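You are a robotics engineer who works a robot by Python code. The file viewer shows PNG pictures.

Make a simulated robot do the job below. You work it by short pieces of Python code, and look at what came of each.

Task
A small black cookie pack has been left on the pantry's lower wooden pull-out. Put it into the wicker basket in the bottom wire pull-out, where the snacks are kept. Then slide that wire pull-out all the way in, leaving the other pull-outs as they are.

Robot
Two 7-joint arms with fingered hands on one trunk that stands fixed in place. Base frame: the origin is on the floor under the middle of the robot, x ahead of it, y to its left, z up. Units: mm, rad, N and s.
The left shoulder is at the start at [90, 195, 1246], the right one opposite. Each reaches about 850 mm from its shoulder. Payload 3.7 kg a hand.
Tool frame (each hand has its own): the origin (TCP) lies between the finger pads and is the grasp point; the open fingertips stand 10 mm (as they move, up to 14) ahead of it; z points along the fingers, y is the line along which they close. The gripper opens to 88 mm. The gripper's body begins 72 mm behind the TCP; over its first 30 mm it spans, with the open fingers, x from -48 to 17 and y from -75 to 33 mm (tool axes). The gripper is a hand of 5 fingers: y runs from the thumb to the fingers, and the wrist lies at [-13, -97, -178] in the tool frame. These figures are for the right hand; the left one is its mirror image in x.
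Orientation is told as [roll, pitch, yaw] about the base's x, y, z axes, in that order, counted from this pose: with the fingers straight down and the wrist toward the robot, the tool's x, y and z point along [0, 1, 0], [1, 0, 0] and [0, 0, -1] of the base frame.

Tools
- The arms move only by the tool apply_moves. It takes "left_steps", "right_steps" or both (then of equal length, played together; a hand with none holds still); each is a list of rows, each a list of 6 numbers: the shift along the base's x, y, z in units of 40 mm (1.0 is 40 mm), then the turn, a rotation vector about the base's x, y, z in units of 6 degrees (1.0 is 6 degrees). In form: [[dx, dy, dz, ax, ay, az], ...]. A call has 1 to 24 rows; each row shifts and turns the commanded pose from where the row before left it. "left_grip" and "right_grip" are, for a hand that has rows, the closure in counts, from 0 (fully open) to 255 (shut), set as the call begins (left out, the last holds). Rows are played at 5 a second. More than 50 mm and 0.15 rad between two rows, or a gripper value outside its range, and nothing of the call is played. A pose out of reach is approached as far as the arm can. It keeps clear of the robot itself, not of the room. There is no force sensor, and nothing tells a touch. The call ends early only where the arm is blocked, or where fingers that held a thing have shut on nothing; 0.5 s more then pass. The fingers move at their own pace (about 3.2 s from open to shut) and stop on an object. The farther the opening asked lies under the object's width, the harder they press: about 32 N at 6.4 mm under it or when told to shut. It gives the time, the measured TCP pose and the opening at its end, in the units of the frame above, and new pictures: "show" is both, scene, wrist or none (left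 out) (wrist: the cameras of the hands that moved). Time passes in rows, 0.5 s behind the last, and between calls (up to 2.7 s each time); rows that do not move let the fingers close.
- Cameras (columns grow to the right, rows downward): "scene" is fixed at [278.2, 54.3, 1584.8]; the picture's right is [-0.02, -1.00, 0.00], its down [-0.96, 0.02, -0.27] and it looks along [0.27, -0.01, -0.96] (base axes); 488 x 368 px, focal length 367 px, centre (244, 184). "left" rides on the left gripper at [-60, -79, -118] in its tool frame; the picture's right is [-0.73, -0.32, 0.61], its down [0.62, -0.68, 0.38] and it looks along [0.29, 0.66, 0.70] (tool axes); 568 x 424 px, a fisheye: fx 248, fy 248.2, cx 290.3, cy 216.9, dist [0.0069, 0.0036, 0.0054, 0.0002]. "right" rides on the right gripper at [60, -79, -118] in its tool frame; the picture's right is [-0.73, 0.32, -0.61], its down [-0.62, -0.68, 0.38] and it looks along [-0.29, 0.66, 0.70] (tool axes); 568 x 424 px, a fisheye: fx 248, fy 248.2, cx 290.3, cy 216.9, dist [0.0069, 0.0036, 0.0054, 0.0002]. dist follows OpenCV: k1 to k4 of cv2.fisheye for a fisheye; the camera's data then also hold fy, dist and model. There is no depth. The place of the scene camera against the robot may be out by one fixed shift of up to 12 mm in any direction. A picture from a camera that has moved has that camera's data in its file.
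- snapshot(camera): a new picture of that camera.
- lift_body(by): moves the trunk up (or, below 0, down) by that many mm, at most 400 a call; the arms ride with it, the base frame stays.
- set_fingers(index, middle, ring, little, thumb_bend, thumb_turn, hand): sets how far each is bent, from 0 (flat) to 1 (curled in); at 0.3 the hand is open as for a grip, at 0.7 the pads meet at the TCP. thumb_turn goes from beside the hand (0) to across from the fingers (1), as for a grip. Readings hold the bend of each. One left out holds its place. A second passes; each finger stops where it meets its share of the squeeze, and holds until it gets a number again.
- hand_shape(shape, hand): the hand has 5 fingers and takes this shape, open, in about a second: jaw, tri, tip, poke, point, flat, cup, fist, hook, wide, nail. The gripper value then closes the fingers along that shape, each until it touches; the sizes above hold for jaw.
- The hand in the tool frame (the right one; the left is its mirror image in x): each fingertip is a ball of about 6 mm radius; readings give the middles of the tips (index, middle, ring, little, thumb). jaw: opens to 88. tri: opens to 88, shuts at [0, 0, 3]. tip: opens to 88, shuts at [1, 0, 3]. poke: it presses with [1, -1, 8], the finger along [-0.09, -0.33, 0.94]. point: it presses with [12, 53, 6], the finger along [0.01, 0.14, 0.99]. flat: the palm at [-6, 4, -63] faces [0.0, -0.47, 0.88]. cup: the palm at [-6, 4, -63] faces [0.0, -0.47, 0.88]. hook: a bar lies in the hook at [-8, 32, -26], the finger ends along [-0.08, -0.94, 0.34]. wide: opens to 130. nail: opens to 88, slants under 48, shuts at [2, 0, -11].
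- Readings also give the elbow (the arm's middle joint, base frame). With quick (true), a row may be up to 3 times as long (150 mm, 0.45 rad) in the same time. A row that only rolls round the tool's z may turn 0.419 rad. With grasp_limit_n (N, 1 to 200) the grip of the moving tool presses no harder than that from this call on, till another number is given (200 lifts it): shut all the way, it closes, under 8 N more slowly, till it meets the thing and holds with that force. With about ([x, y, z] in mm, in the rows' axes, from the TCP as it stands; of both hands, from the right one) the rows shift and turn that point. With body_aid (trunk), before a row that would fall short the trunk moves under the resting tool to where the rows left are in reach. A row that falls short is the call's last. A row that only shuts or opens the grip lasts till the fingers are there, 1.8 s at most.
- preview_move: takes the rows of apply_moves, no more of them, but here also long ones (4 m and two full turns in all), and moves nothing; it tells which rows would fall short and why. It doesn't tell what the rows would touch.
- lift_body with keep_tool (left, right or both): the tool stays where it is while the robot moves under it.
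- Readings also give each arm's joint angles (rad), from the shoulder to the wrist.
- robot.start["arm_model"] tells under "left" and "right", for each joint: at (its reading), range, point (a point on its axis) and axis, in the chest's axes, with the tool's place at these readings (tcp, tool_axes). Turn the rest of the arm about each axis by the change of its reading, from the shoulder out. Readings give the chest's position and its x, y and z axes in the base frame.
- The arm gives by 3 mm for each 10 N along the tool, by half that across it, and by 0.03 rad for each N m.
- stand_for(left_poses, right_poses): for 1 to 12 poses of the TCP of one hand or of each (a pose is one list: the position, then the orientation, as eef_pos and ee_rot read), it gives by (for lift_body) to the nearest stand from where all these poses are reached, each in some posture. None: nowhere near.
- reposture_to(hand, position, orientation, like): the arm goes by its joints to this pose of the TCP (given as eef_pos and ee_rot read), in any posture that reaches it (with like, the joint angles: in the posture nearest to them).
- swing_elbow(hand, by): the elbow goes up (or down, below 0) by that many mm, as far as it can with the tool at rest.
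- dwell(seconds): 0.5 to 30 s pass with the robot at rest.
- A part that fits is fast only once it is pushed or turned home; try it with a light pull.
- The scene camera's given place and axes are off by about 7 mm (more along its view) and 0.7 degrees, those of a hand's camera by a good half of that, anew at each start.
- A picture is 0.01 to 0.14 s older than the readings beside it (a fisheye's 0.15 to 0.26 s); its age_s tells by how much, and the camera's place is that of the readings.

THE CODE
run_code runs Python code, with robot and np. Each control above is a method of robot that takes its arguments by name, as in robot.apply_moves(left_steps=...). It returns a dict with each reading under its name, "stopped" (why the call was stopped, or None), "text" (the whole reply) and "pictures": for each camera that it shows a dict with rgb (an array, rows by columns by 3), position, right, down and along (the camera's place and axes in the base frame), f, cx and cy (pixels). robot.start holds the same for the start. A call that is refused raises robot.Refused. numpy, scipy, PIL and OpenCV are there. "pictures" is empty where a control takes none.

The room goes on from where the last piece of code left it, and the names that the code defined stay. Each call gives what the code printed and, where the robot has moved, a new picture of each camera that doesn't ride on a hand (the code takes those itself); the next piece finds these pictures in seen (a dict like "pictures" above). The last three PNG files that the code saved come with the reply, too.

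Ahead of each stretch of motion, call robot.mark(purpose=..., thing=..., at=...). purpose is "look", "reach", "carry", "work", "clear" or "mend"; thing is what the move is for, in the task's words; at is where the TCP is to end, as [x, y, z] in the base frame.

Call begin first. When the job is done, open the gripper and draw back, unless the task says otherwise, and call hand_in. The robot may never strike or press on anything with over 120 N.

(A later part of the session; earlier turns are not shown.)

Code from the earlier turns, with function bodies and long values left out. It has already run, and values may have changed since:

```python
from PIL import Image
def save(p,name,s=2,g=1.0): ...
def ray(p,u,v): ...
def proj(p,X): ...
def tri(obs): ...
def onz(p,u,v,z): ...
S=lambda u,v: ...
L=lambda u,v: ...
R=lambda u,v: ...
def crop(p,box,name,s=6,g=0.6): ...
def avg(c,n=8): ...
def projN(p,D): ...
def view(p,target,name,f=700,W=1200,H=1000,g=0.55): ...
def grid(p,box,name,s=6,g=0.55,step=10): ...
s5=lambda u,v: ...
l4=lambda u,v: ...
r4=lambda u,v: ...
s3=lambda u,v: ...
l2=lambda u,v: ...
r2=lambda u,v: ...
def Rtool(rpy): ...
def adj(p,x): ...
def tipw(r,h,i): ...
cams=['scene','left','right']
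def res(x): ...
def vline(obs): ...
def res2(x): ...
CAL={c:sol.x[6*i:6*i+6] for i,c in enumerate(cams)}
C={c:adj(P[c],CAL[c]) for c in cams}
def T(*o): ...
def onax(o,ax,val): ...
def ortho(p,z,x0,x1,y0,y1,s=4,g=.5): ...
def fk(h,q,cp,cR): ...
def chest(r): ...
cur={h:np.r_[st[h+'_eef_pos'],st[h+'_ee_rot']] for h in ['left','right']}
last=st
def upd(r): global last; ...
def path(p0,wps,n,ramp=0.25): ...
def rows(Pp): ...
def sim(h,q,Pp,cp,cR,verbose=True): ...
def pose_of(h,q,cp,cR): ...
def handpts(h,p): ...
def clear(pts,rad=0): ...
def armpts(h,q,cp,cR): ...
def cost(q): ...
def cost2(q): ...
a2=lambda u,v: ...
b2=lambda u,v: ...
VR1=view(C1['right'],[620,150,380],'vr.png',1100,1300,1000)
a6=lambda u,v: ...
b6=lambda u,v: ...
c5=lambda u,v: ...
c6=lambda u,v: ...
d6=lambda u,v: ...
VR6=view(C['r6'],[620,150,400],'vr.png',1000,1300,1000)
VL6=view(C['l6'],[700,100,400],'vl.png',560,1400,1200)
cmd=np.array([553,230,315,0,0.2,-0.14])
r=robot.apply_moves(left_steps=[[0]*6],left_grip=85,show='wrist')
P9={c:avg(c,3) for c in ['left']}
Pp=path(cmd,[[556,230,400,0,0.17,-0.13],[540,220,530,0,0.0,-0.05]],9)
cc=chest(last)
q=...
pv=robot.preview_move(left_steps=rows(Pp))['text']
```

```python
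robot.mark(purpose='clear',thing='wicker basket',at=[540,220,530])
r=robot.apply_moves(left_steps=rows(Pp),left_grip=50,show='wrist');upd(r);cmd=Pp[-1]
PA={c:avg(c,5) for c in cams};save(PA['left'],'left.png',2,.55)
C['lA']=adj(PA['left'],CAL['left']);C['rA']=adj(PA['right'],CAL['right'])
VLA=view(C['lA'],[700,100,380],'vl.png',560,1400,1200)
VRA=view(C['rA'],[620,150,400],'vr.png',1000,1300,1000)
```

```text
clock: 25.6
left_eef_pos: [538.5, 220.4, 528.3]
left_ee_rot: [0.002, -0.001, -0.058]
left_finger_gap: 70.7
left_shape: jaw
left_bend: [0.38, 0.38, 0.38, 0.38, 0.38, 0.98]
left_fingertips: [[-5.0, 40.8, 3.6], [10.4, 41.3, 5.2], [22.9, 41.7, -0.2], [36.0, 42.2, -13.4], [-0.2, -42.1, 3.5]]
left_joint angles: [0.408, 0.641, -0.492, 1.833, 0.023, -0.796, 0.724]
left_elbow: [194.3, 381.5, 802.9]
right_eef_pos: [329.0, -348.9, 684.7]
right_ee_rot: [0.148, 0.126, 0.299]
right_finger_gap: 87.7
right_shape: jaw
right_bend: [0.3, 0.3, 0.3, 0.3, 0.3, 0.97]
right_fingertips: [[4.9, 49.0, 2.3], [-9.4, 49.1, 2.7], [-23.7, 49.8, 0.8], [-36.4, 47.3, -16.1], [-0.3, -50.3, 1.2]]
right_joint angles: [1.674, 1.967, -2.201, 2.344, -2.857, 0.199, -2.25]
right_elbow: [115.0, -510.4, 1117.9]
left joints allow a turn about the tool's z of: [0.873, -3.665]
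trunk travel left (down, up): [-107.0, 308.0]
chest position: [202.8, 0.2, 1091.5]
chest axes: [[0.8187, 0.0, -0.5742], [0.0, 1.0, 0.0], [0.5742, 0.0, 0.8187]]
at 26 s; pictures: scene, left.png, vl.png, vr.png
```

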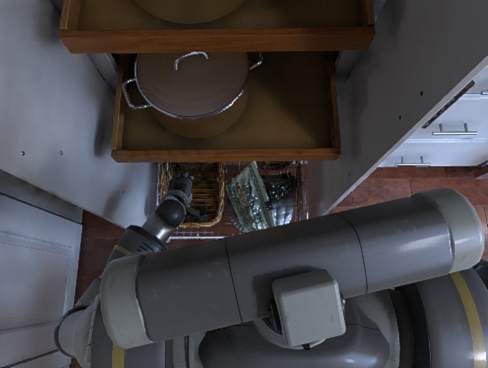

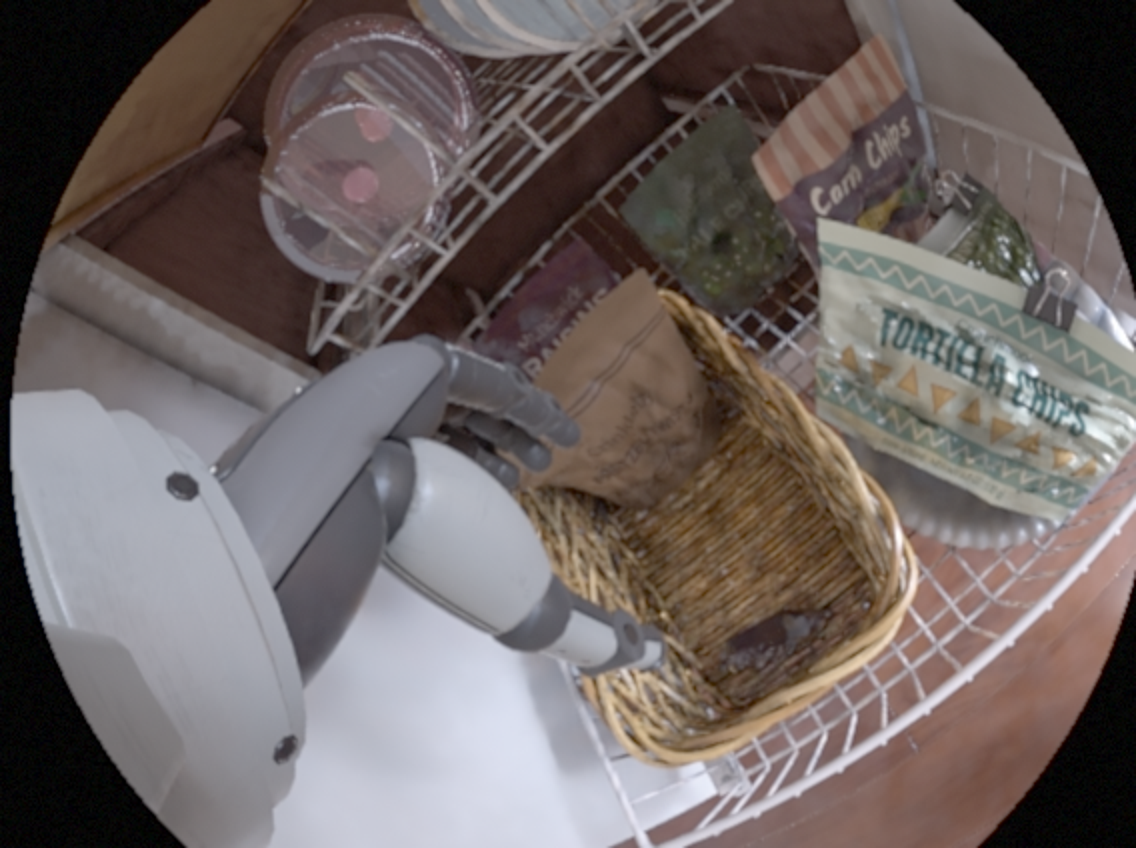

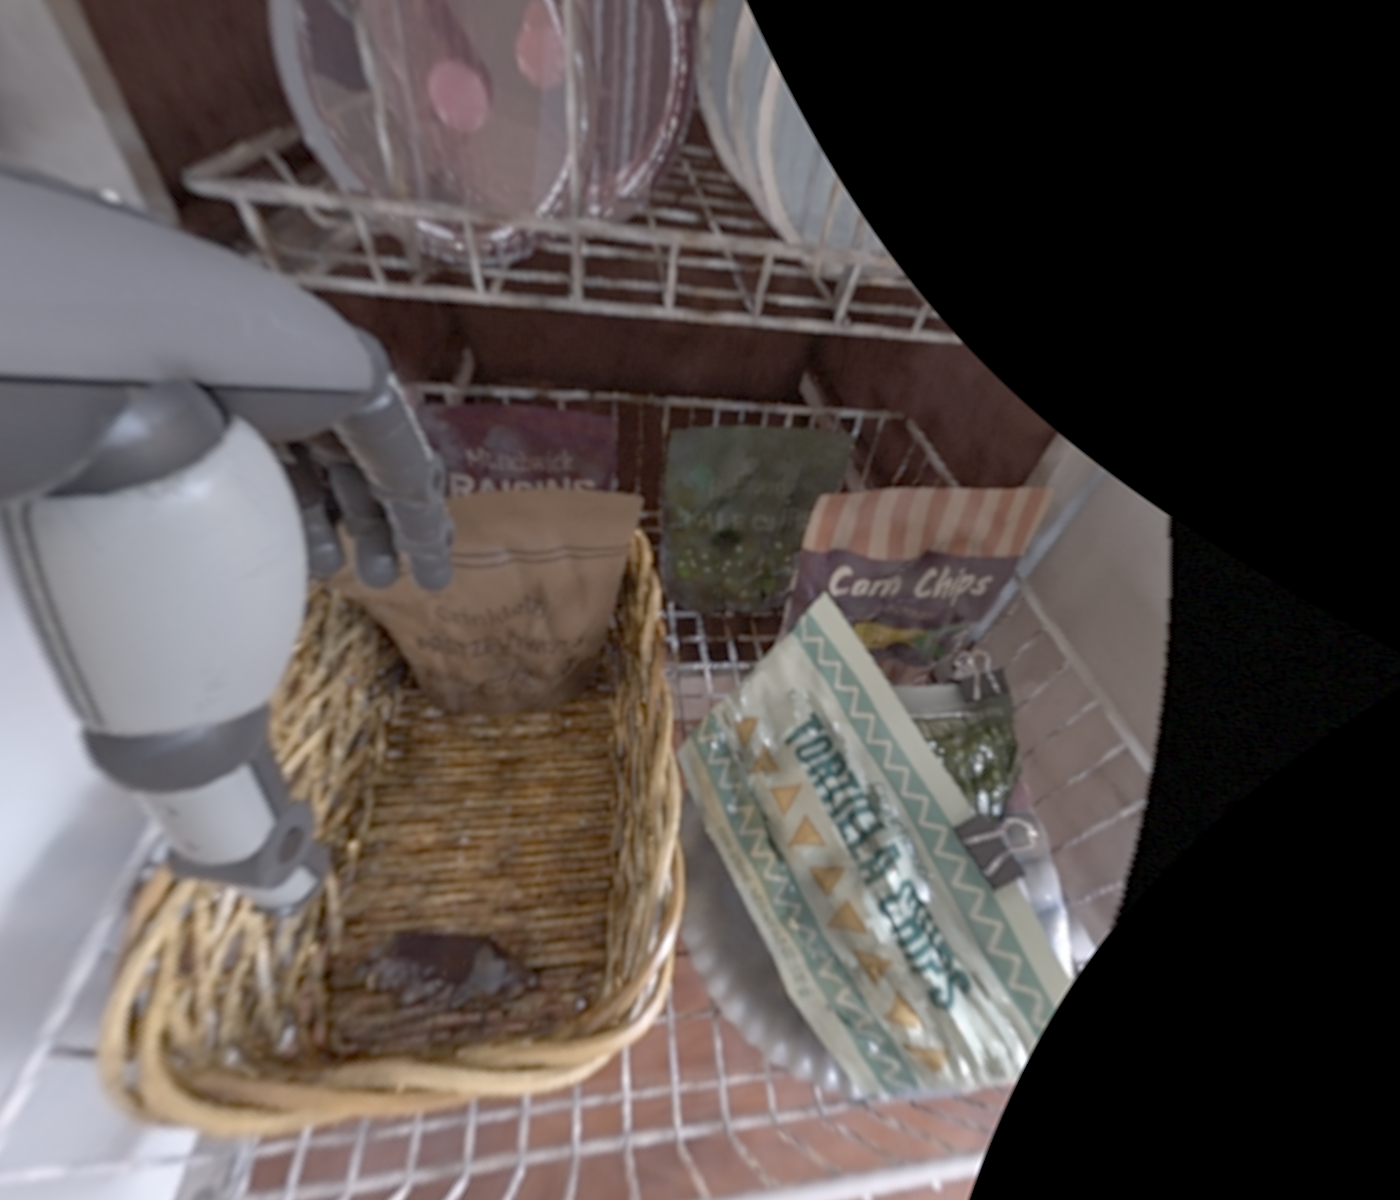

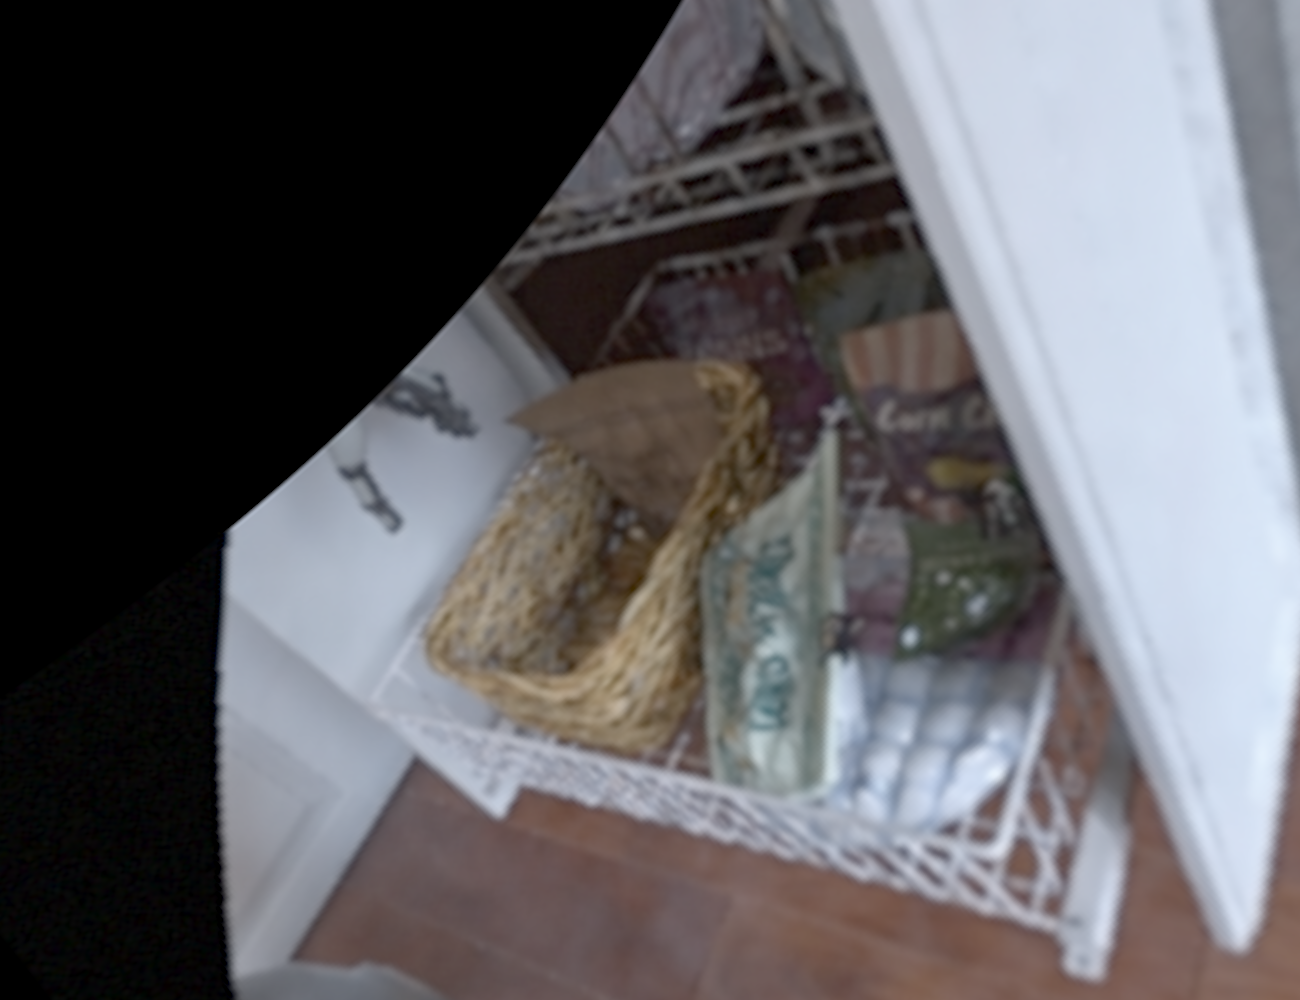

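```python
C['VL6']=VL6;C['VLA']=VLA;C['VRA']=VRA;C['VR6']=VR6;C['VR1']=VR1
print('back rim R',T(('VL6',884,467),('VLA',902,415),c5(722,196)))
print('back rim L',onax(('VRA',657,265),2,374))
print('rail R rear end',T(('VL6',822,428),('VLA',805,375)),onax(('VL6',822,428),1,-154),onax(('VLA',805,375),1,-154))
print('rail L rear end',T(('VL6',528,420),('VLA',468,352),('VRA',805,200)))
print('upper wire FL',onax(('VLA',186,180),2,556),onax(('VLA',186,180),1,350),onax(('VLA',186,180),0,795))
def hline(obs):
    A=[];b=[]
    for c,u,v in obs:
        o,d=ray(C[c],u,v);n=np.array([-d[2],d[0]]);n/=np.linalg.norm(n);A.append(n);b.append(n@o[[0,2]])
    x=np.linalg.lstsq(np.array(A),np.array(b),rcond=None)[0];return x.round(1),(np.array(A)@x-b).round(1)
print('upper wire rim',hline([('VLA',300,195),('VLA',600,229),('VLA',850,258),('VL6',600,362),('VL6',900,369),('VRA',700,167),('VRA',850,124),('VR1',600,176),('VR1',800,135)]))
print('upper wire low bar',hline([('VLA',400,288),('VLA',900,333),('VL6',600,411),('VL6',900,415),('VRA',700,215),('VR1',600,213)]))
eA=lambda u,v:('lA',u/2-.5,v/2-.5)
print('front rim',hline([eA(800,785),eA(980,662),eA(1090,555),('VL6',700,1017),('VL6',1100,990),l4(800,1138),l4(1000,972),s5(600,1188),('VRA',820,810),('VRA',950,843),('VR1',900,788)]))
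print('face frame L front-inner',vline([('VLA',40,0),('VLA',140,200),('VL6',175,0),('VL6',290,260),('VRA',485,295),('VRA',558,390),('VR1',350,195),('VR1',520,360)]))
print('brown corner',T(d6(352,61),b2(335,133),('l8',128/2,416/2)))
print('corn corner R',T(('VL6',988,527),('VLA',1051,489),c5(826,212)))
for x in [700,715,730,745]:
    print(x,robot.preview_move(left_steps=rows(np.array([cmd,[x,185,368,0,0,0]])))['text'])
print([robot.stand_for(left_poses=[[x,180,360,0,0,0]]).get('by') for x in [370,550,700,740]])
```

```text
back rim R (array([ 989.6, -150.9,  368.4]), [[0.5, -4.8], [-7.2, -2.5], [3.4, 0.3]])
back rim L [972.  355.3 374. ]
rail R rear end (array([1352.8, -175.3,  238.4]), [[0.0, 0.1], [-0.0, -0.1]]) [1285. -154.  271.] [1295.9 -154.   264. ]
rail L rear end (array([1252.2,  344.6,  274.1]), [[3.1, 8.5], [1.1, 6.0], [-7.1, -16.0]])
upper wire FL [813.3 360.7 556. ] [794.  350.  560.8] [795.  350.6 560.5]
upper wire rim (array([778. , 562.5]), array([-1.3, -1. , -0.4,  2.9,  1.4, -0.1, -1.2, -0.4,  0. ]))
upper wire low bar (array([784.3, 523.8]), array([-1.9, -1.3,  3.4,  0.9, -0.2, -0.9]))
front rim (array([428.9, 373.6]), array([-1.5, -1.1, -1. ,  0.9, -1.3,  2.3,  1.5,  0.9, -0.8,  0.4, -0.4]))
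face frame L front-inner (array([771.7, 360.5]), array([ 0.9,  0.8, -3.5,  1.8, -0.8,  0.1, -3.9,  5.1]))
brown corner (array([689.7, 340.3, 426.4]), [[-0.2, -0.8], [0.1, 0.4], [1.2, -0.5]])
corn corner R (array([ 743.2, -143.7,  445.8]), [[-1.3, -1.3], [-0.2, 0.9], [0.5, -0.1]])
700 left hand would fall short: row 1 (row 1: the arm is stretched; short by 16.0 mm and 0.0 rad; no clear posture reaches the last pose from here; with body_aid the robot looks for a place from which the rows are in reach)
left fingertips at the last pose, as now bent (base frame): [[740.0, 180.0, 364.0], [740.0, 195.0, 364.0], [741.0, 208.0, 368.0], [741.0, 221.0, 381.0], [657.0, 185.0, 365.0]]
715 left hand would fall short: row 1 (row 1: the arm is stretched; short by 26.0 mm and 0.0 rad; no clear posture reaches the last pose from here; with body_aid the robot looks for a place from which the rows are in reach)
left fingertips at the last pose, as now bent (base frame): [[755.0, 180.0, 364.0], [755.0, 195.0, 364.0], [756.0, 208.0, 368.0], [756.0, 221.0, 381.0], [672.0, 185.0, 365.0]]
730 left hand would fall short: row 1 (row 1: the arm is stretched; short by 35.0 mm and 0.0 rad; no clear posture reaches the last pose from here; with body_aid the robot looks for a place from which the rows are in reach)
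left fingertips at the last pose, as now bent (base frame): [[770.0, 180.0, 364.0], [770.0, 195.0, 364.0], [771.0, 208.0, 368.0], [771.0, 221.0, 381.0], [687.0, 185.0, 365.0]]
745 left hand would fall short: row 1 (row 1: the arm is stretched; short by 44.0 mm and 0.0 rad; no clear posture reaches the last pose from here; with body_aid the robot looks for a place from which the rows are in reach)
left fingertips at the last pose, as now bent (base frame): [[785.0, 180.0, 364.0], [785.0, 195.0, 364.0], [786.0, 208.0, 368.0], [786.0, 221.0, 381.0], [702.0, 185.0, 365.0]]
[None, 0.0, None, None]
at 26 s; pictures: scene
```

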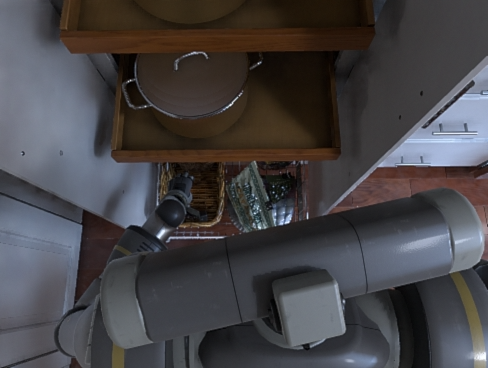

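```python
robot.mark(purpose='reach',thing='bottom wire pull-out',at=[540,220,470])
r=robot.lift_body(by=-60);upd(r)
print(robot.preview_move(left_steps=[[0]*6])['text'])
print(robot.preview_move(left_steps=rows(np.array([cur['left'],[370,150,430,0,0,0],[365,150,355,0,0,0],[735,150,355,0,0,0]])))['text'])
PB={c:avg(c,3) for c in cams};save(PB['left'],'left.png',2,.55);save(PB['right'],'right.png',2,.55)
```

```text
clock: 26.0
left_eef_pos: [540.1, 220.5, 529.4]
left_ee_rot: [0.002, -0.001, -0.058]
left_finger_gap: 70.7
left_shape: jaw
left_bend: [0.38, 0.38, 0.38, 0.38, 0.38, 0.98]
left_fingertips: [[-5.0, 40.8, 3.6], [10.4, 41.3, 5.2], [22.9, 41.7, -0.2], [36.0, 42.2, -13.4], [-0.2, -42.1, 3.5]]
left_joint angles: [0.408, 0.644, -0.49, 1.836, 0.026, -0.798, 0.723]
left_elbow: [188.6, 383.4, 805.8]
left hand out of reach, approached as far as the arm can: row 1 (row 1: the arm would meet the robot's body; short by 60.0 mm and 0.0 rad)
right_eef_pos: [329.1, -348.9, 684.8]
right_ee_rot: [0.148, 0.126, 0.299]
right_finger_gap: 87.7
right_shape: jaw
right_bend: [0.3, 0.3, 0.3, 0.3, 0.3, 0.97]
right_fingertips: [[4.9, 49.0, 2.3], [-9.4, 49.1, 2.7], [-23.7, 49.8, 0.8], [-36.4, 47.3, -16.1], [-0.3, -50.3, 1.2]]
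right_joint angles: [1.674, 1.967, -2.201, 2.344, -2.857, 0.199, -2.25]
right_elbow: [115.0, -510.4, 1117.9]
trunk travel left (down, up): [-107.0, 309.0]
chest position: [202.7, 0.2, 1091.5]
chest axes: [[0.8188, 0.0, -0.5741], [0.0, 1.0, 0.0], [0.5741, 0.0, 0.8188]]
every row is in reach
left fingertips at the last pose, as now bent (base frame): [[580.0, 213.0, 526.0], [581.0, 228.0, 526.0], [582.0, 241.0, 530.0], [583.0, 254.0, 543.0], [497.0, 222.0, 526.0]]
left hand would fall short: row 1, 2, 3 (row 1: the arm would meet the robot's body; short by 34.0 mm and 0.017 rad; no clear posture reaches the last pose from here; with body_aid the robot looks for a place from which the rows are in reach)
left fingertips at the last pose, as now bent (base frame): [[775.0, 145.0, 351.0], [775.0, 160.0, 351.0], [776.0, 173.0, 355.0], [776.0, 186.0, 368.0], [692.0, 149.0, 352.0]]
at 26 s; pictures: scene, left.png, right.png
```

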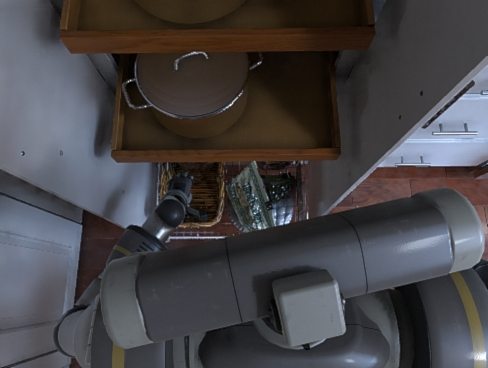

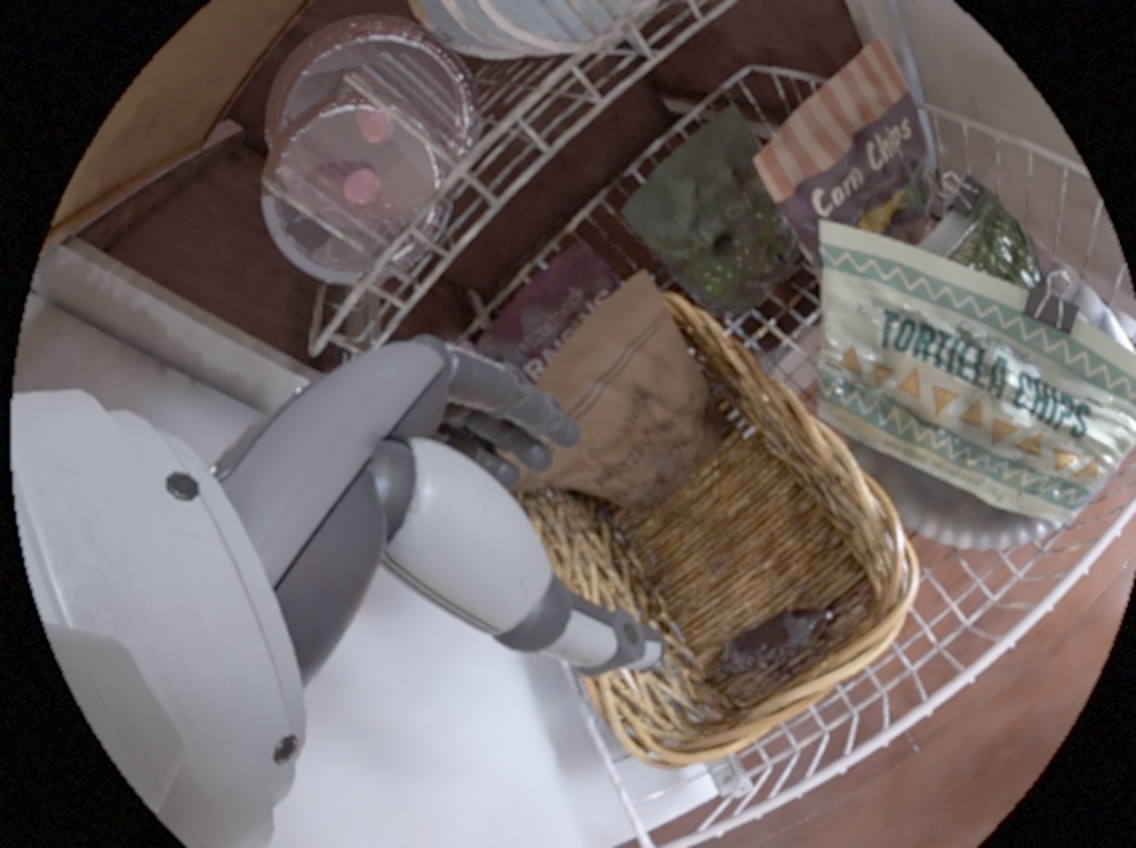

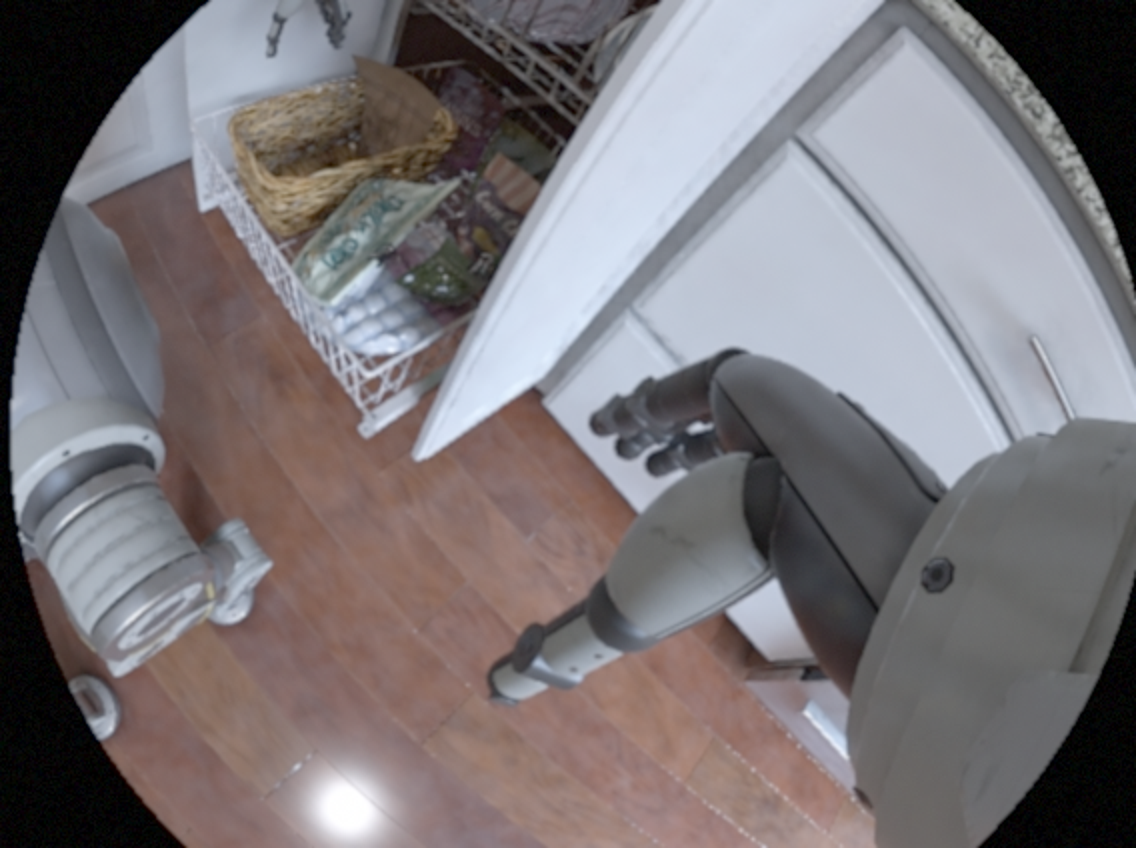

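```python
robot.mark(purpose='reach',thing='bottom wire pull-out',at=[540,220,530])
r=robot.hand_shape(shape='flat',hand='left');upd(r)
W=np.array([13,-97,-178.])
print([np.linalg.norm(np.array(t)-W).round(1) for t in r['left_fingertips']])
PB={c:avg(c,4) for c in cams};save(PB['left'],'left.png',2,.55);grid(PB['right'],(100,0,260,110),'c1.png',8,.6)
```

```text
clock: 26.9
left_eef_pos: [540.0, 220.6, 529.2]
left_ee_rot: [0.002, -0.001, -0.058]
left_finger_gap: 80.7
left_shape: flat
left_bend: [0.03, 0.04, 0.06, 0.03, 0.33, 0.16]
left_fingertips: [[-10.4, 77.9, -17.7], [8.4, 85.3, -12.4], [26.8, 76.8, -14.7], [44.7, 61.7, -27.5], [-39.1, 44.0, -37.6]]
left_joint angles: [0.408, 0.644, -0.49, 1.836, 0.026, -0.798, 0.723]
left_elbow: [188.6, 383.4, 805.8]
right_eef_pos: [329.0, -349.0, 684.8]
right_ee_rot: [0.148, 0.126, 0.299]
right_finger_gap: 87.7
right_shape: jaw
right_bend: [0.3, 0.3, 0.3, 0.3, 0.3, 0.97]
right_fingertips: [[4.9, 49.0, 2.3], [-9.4, 49.1, 2.7], [-23.7, 49.8, 0.8], [-36.4, 47.3, -16.1], [-0.3, -50.3, 1.2]]
right_joint angles: [1.674, 1.967, -2.201, 2.344, -2.857, 0.199, -2.25]
right_elbow: [115.0, -510.4, 1117.9]
trunk travel left (down, up): [-107.0, 309.0]
chest position: [202.7, 0.2, 1091.5]
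chest axes: [[0.8188, 0.0, -0.5741], [0.0, 1.0, 0.0], [0.5741, 0.0, 0.8188]]
[np.float64(238.4), np.float64(246.3), np.float64(238.9), np.float64(221.0), np.float64(205.7)]
at 27 s; pictures: scene, left.png, c1.png
```

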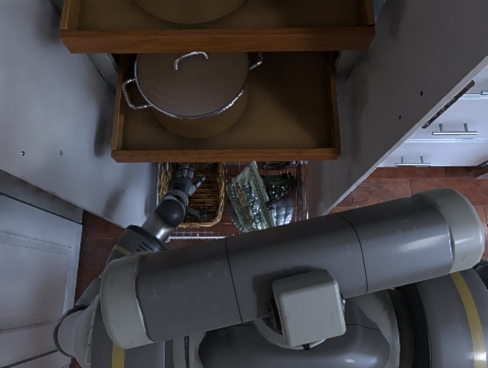

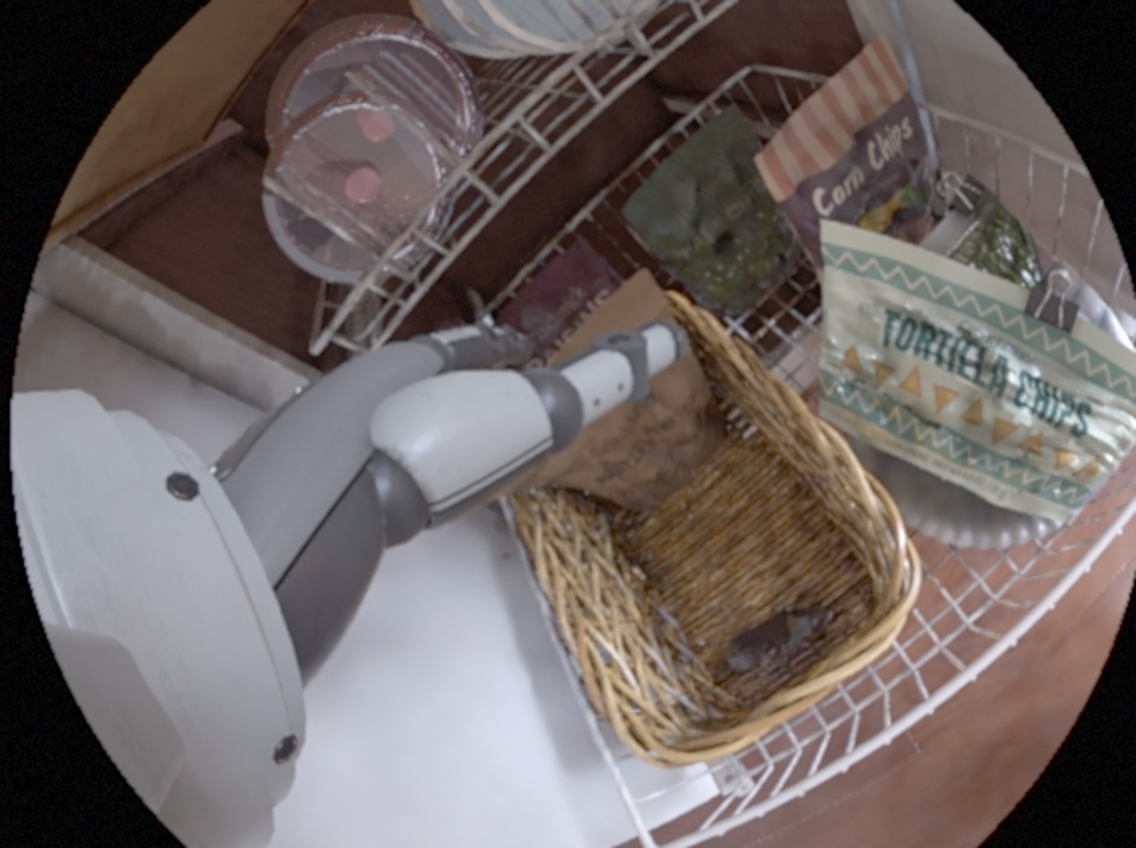

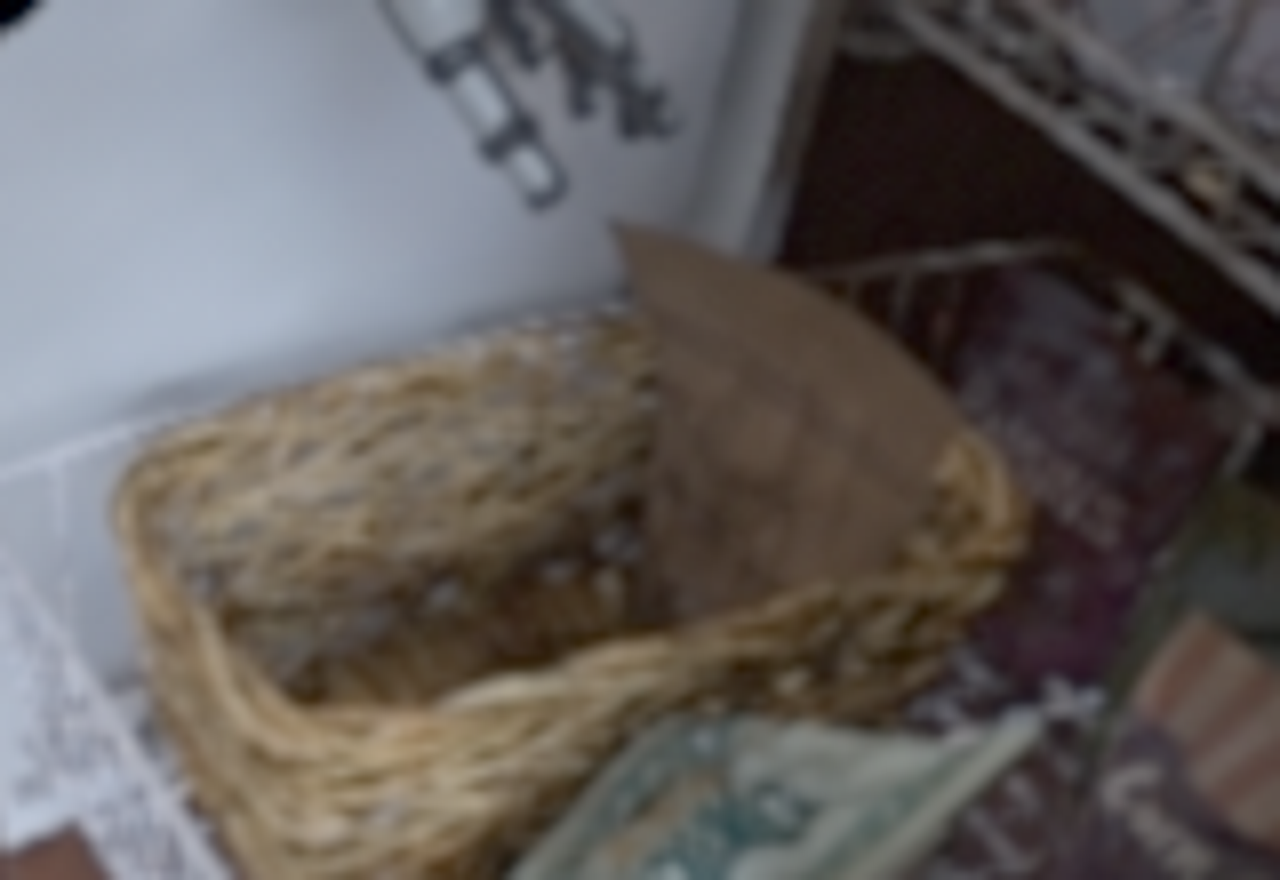

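```python
cmd=np.array([540,220,529.5,0,0,-0.055])
m=np.array(last['left_fingertips'][1])
def mp(x,y,z,pit,yaw=0,roll=0):
    rpy=[roll,pit,yaw];return np.r_[np.array([x,y,z])-Rtool(rpy)@m,rpy]
def pv(*poses): return robot.preview_move(left_steps=rows(np.array([cmd]+list(poses))))['text'].split('\n')[0][:150]
for x in [745,750,755,758,761,764,770]:
    print(x,pv(mp(x,195,374,0.18)))
for y in [150,195]:
  for pit in [0.4,0.6,0.8,0.95]:
    print(y,pit,pv(mp(410,y,430,pit),mp(402,y,352,pit),mp(600,y,352,pit)))
cc=chest(last)
print(fk('left',last['left_joint angles'],*cc)[0].round(1))
for q4 in [0.035,0.1,0.19,0.3,0.4]:
    p_=fk('left',[0,0,0,q4,0,0,0],*cc)[0];print(q4,np.linalg.norm(p_[5]-p_[1]))
# the front wall's wires
Image.fromarray(np.vstack([ortho(C[c],373,400,480,-170,370,s=3,g=.7) for c in ['scene','left','l6','lA','l8']])).save('c1.png')
```

```text
745 every row is in reach
750 every row is in reach
755 every row is in reach
758 every row is in reach
761 every row is in reach
764 every row is in reach
770 left hand would fall short: row 1 (row 1: the arm is stretched; short by 6.0 mm and 0.0 rad; no clear posture reaches the last pose from here; with bo
150 0.4 left hand would fall short: row 2 (row 2: the arm would meet the robot's body; short by 64.0 mm and 0.0 rad; another posture of the arm reaches the la
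150 0.6 every row is in reach
150 0.8 every row is in reach
150 0.95 every row is in reach
195 0.4 left hand would fall short: row 2 (row 2: the arm would meet the robot's body; short by 64.0 mm and 0.0 rad; another posture of the arm reaches the la
195 0.6 every row is in reach
195 0.8 every row is in reach
195 0.95 every row is in reach
[[ 219.1  125.2 1080. ]
 [ 219.1  195.2 1080. ]
 [ 202.9  255.2 1001.9]
 [ 189.5  383.7  805.7]
 [ 271.8  346.9  756.4]
 [ 443.4  238.1  707.7]
 [ 476.6  236.3  663.8]
 [ 539.8  220.4  530. ]]
0.035 640.924468755932
0.1 642.1715981083424
0.19 642.7803235789704
0.3 641.7598482225361
0.4 639.15042554776
at 27 s; pictures: scene, c1.png
```

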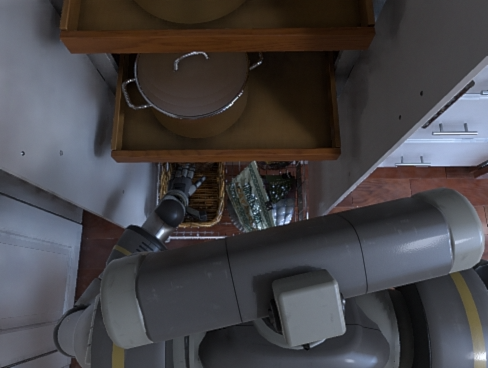

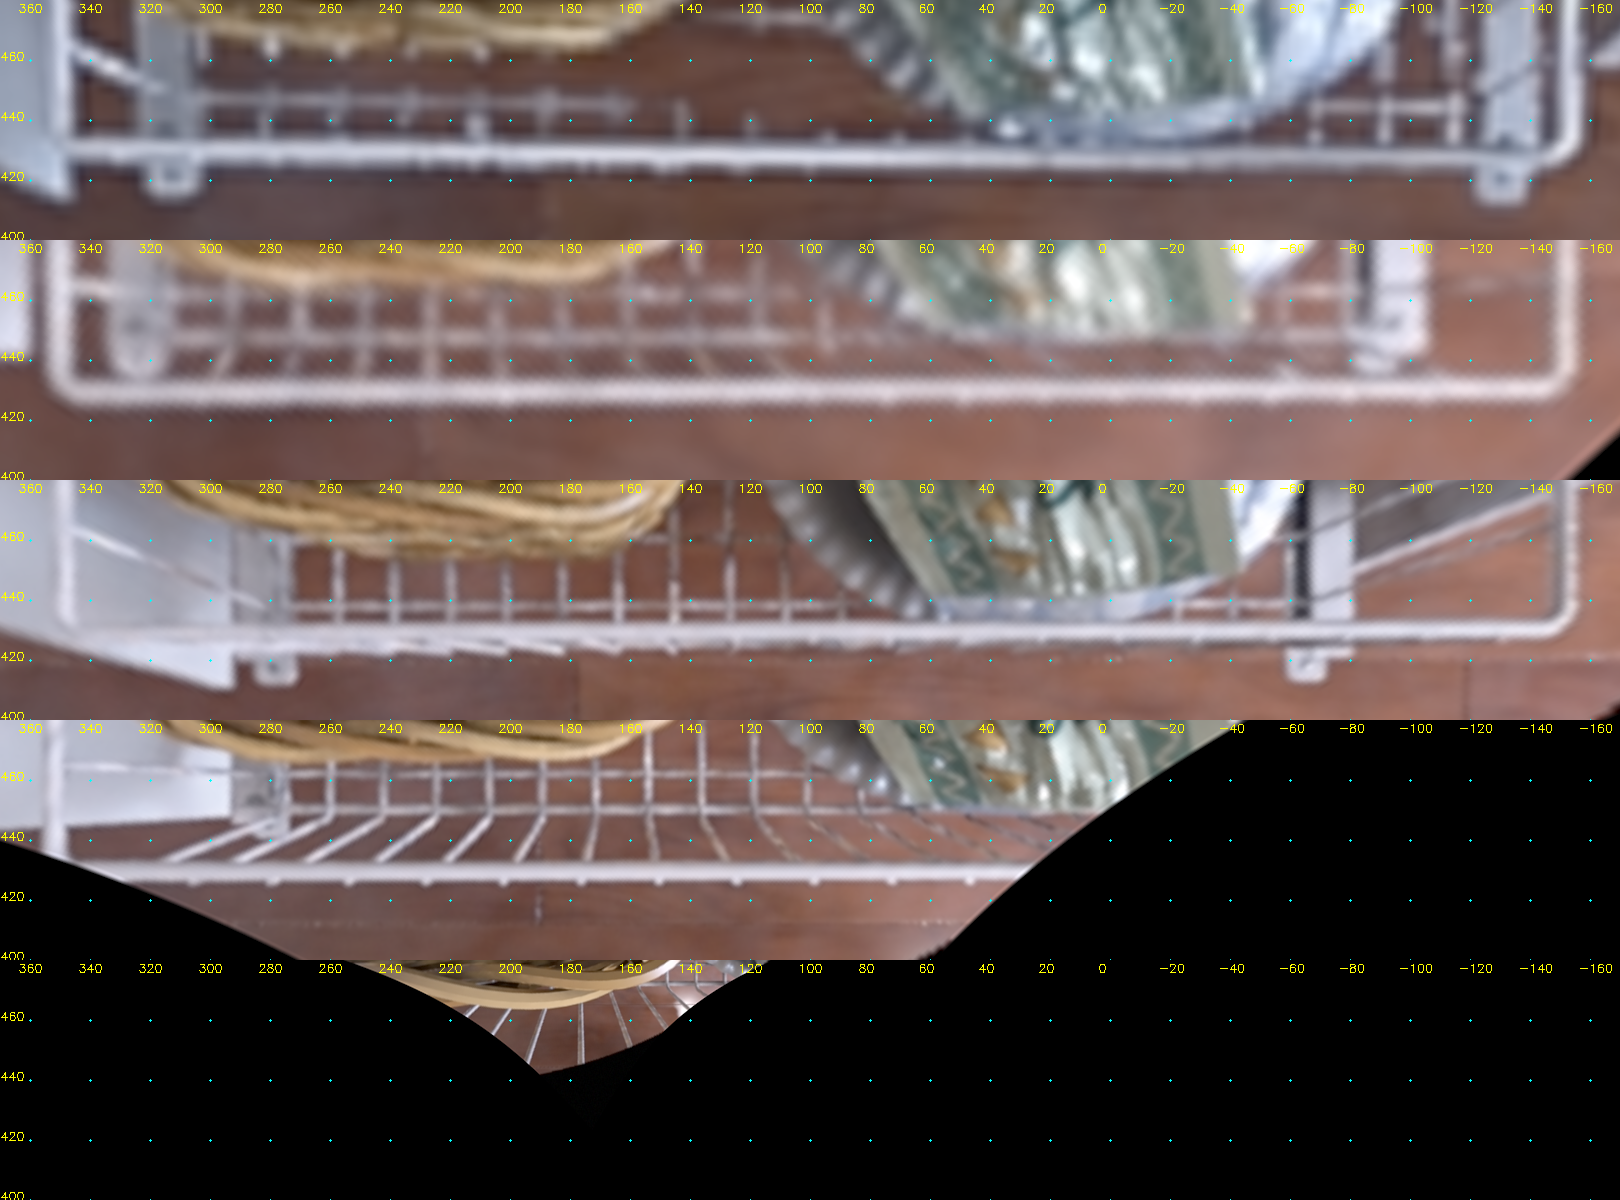

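```python
def Mof(p): return np.r_[p[:3]+Rtool(p[3:])@m,p[3:]]
def toT(Ms): return np.array([mp(a[0],a[1],a[2],a[4],a[5],a[3]) for a in Ms])
def fore(q,cc):
    pts=fk('left',q,*cc)[0];u=pts[4]-pts[5];u/=np.linalg.norm(u)
    out={}
    for s_,rad in [(0,36),(50,34),(100,40),(115,56),(140,56),(175,54),(200,48),(230,40),(280,45),(307,55)]:
        for k,v in clear((pts[5]+u*s_)[None],rad).items(): out[k]=min(out.get(k,999),v)
    return out
def check(Pp,q=None):
    cc=chest(last);q=np.array(last['left_joint angles']) if q is None else q
    for p in Pp:
        q=sim('left',q,[p],*cc,verbose=False);f=fore(q,cc);print(Mof(p).round(2),q.round(2),f['low'],f['doorL'])
    return q
A=toT(path(Mof(cmd),[[500,203,470,0,0.45,-0.02],[412,190,410,0,0.8,0],[404,189,352,0,0.85,0]],13,0.22))
xs=[404,416,434,464,506,554,602]
B=toT([[x,189,np.interp(x,[404,602],[352,360]),0,np.interp(x,[434,602],[.85,.65]),0] for x in xs])
q=check(A);q=check(B,q)
E=toT([[x,189,np.interp(x,[602,760],[360,372]),0,np.interp(x,[602,745],[.65,.18]),0] for x in [640,680,710,735,750,757]])
check(E,q)
rr=np.array(rows(A)+rows(B));print(np.linalg.norm(rr[:,:3],axis=1).round(2)*40,np.radians(np.linalg.norm(rr[:,3:],axis=1)*6).round(3))
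print(robot.preview_move(left_steps=rows(A)+rows(B))['text'])
```

```text
[625.63 223.7  541.9    0.     0.    -0.06] [ 0.41  0.64 -0.49  1.83  0.03 -0.8   0.72] 87 83
[618.33 222.43 538.12   0.     0.02  -0.05] [ 0.4   0.65 -0.5   1.84  0.04 -0.82  0.72] 90 85
[602.48 219.71 529.72   0.     0.08  -0.05] [ 0.39  0.65 -0.51  1.86  0.06 -0.87  0.72] 95 90
[578.27 215.62 516.45   0.     0.16  -0.04] [ 0.38  0.66 -0.52  1.88  0.1  -0.94  0.72] 103 97
[554.22 211.65 502.75   0.     0.25  -0.03] [ 0.37  0.66 -0.54  1.89  0.14 -1.01  0.71] 110 104
[530.47 207.8  488.71   0.     0.34  -0.03] [ 0.36  0.65 -0.56  1.9   0.18 -1.08  0.71] 116 109
[507.01 204.09 474.37   0.     0.42  -0.02] [ 0.36  0.64 -0.58  1.89  0.23 -1.14  0.7 ] 122 114
[482.3  200.29 460.32   0.     0.52  -0.02] [ 0.36  0.63 -0.59  1.87  0.27 -1.2   0.69] 127 119
[454.76 196.16 447.08   0.     0.62  -0.01] [ 0.37  0.62 -0.61  1.85  0.33 -1.27  0.68] 132 123
[429.91 192.52 432.48   0.     0.72  -0.  ] [ 0.38  0.6  -0.63  1.81  0.38 -1.32  0.67] 138 127
[413.66 190.22 414.19   0.     0.79  -0.  ] [ 0.39  0.58 -0.64  1.74  0.42 -1.33  0.65] 145 129
[406.84 189.35 387.06   0.     0.83   0.  ] [ 0.42  0.54 -0.66  1.62  0.43 -1.3   0.61] 159 131
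[404.32 189.04 363.43   0.     0.85   0.  ] [ 0.45  0.5  -0.68  1.51  0.43 -1.25  0.58] 174 133
[404.   189.   352.     0.     0.85   0.  ] [ 0.46  0.48 -0.68  1.46  0.43 -1.22  0.57] 181 133
[404.   189.   352.     0.     0.85   0.  ] [ 0.46  0.48 -0.68  1.46  0.43 -1.22  0.57] 181 133
[416.   189.   352.48   0.     0.85   0.  ] [ 0.49  0.47 -0.68  1.44  0.44 -1.23  0.55] 173 128
[434.   189.   353.21   0.     0.85   0.  ] [ 0.53  0.46 -0.68  1.4   0.46 -1.24  0.53] 161 121
[464.   189.   354.42   0.     0.81   0.  ] [ 0.58  0.44 -0.67  1.36  0.46 -1.23  0.51] 148 113
[506.   189.   356.12   0.     0.76   0.  ] [ 0.66  0.41 -0.67  1.28  0.45 -1.19  0.48] 131 105
[554.   189.   358.06   0.     0.71   0.  ] [ 0.74  0.37 -0.66  1.17  0.45 -1.14  0.45] 105 99
[602.   189.   360.     0.     0.65   0.  ] [ 0.84  0.32 -0.66  1.04  0.45 -1.08  0.4 ] 80 99
[640.   189.   362.89   0.     0.53   0.  ] [ 0.87  0.29 -0.66  0.97  0.4  -0.94  0.41] 77 102
[680.   189.   365.92   0.     0.39   0.  ] [ 0.92  0.26 -0.65  0.86  0.34 -0.77  0.41] 73 108
[710.  189.  368.2   0.    0.3   0. ] [ 0.96  0.21 -0.65  0.73  0.3  -0.62  0.42] 70 112
[735.   189.   370.1    0.     0.21   0.  ] [ 1.03  0.16 -0.65  0.56  0.27 -0.47  0.42] 63 118
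[750.   189.   371.24   0.     0.18   0.  ] [ 1.1   0.11 -0.65  0.39  0.3  -0.36  0.37] 52 126
[757.   189.   371.77   0.     0.18   0.  ] [ 1.19  0.05 -0.65  0.19  0.42 -0.27  0.24] 34 140
[ 8.  16.8 25.6 24.8 24.  23.2 23.6 24.8 22.  18.4 25.2 22.8 11.2 12.  18.  28.  39.6 45.2 45.6] [0.025 0.055 0.085 0.086 0.087 0.088 0.094 0.105 0.098 0.071 0.038 0.016 0.004 0.    0.    0.036 0.05  0.057 0.057]
every row is in reach
left fingertips at the last pose, as now bent (base frame): [[599.0, 171.0, 369.0], [601.0, 190.0, 360.0], [596.0, 208.0, 367.0], [592.0, 226.0, 387.0], [584.0, 142.0, 406.0]]
at 27 s; pictures: scene
```

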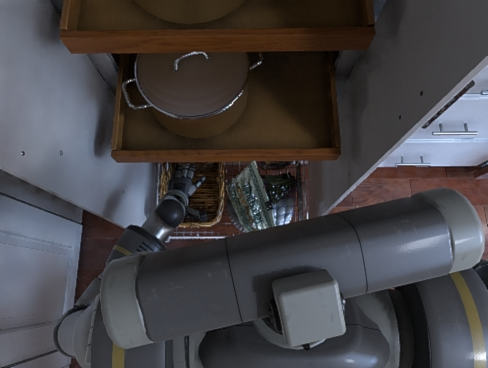

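```python
A=toT(path(Mof(cmd),[[500,203,470,0,0.45,-0.02],[412,190,410,0,0.8,0],[405,189,349,0,0.85,0]],13,0.22))
t_=robot.preview_move(left_steps=rows(A))['text'];print(t_)
if t_.startswith('every'):
    robot.mark(purpose='reach',thing='bottom wire pull-out',at=[float(x) for x in A[-1][:3].round()])
    r=robot.apply_moves(left_steps=rows(A),show='wrist');upd(r);cmd=A[-1]
    PC={c:avg(c,5) for c in cams};save(PC['left'],'left.png',2,.6);grid(PC['right'],(70,20,250,230),'c1.png',6,.7)
    C['lC']=adj(PC['left'],CAL['left']);C['rC']=adj(PC['right'],CAL['right'])
    print(tipw(last,'left',1))
```

```text
every row is in reach
left fingertips at the last pose, as now bent (base frame): [[404.0, 171.0, 358.0], [404.0, 190.0, 349.0], [401.0, 208.0, 357.0], [401.0, 226.0, 377.0], [396.0, 142.0, 397.0]]
clock: 30.0
left_eef_pos: [339.8, 179.4, 404.2]
left_ee_rot: [0.004, 0.848, 0.002]
left_finger_gap: 80.7
left_shape: flat
left_bend: [0.0, 0.01, 0.01, 0.01, 0.7, 0.0]
left_fingertips: [[-10.1, 81.0, -21.3], [8.3, 85.9, -13.3], [26.1, 79.1, -16.8], [45.9, 62.8, -30.5], [-33.8, 47.0, -40.0]]
left_joint angles: [0.466, 0.466, -0.67, 1.447, 0.422, -1.222, 0.555]
left_elbow: [195.3, 324.9, 774.8]
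right_eef_pos: [329.1, -349.0, 684.8]
right_ee_rot: [0.148, 0.126, 0.299]
right_finger_gap: 87.7
right_shape: jaw
right_bend: [0.3, 0.3, 0.3, 0.3, 0.3, 0.97]
right_fingertips: [[4.9, 49.0, 2.3], [-9.4, 49.1, 2.7], [-23.7, 49.8, 0.8], [-36.4, 47.3, -16.1], [-0.3, -50.3, 1.2]]
right_joint angles: [1.674, 1.969, -2.199, 2.346, -2.857, 0.197, -2.251]
right_elbow: [115.0, -510.4, 1117.9]
left joints allow a turn about the tool's z of: [1.571, -1.92]
trunk travel left (down, up): [-107.0, 309.0]
chest position: [202.9, 0.2, 1091.2]
chest axes: [[0.8183, 0.0, -0.5748], [0.0, 1.0, 0.0], [0.5748, 0.0, 0.8183]]
[406.60415428 187.78035872 348.59816047]
at 30 s; pictures: scene, left.png, c1.png
```

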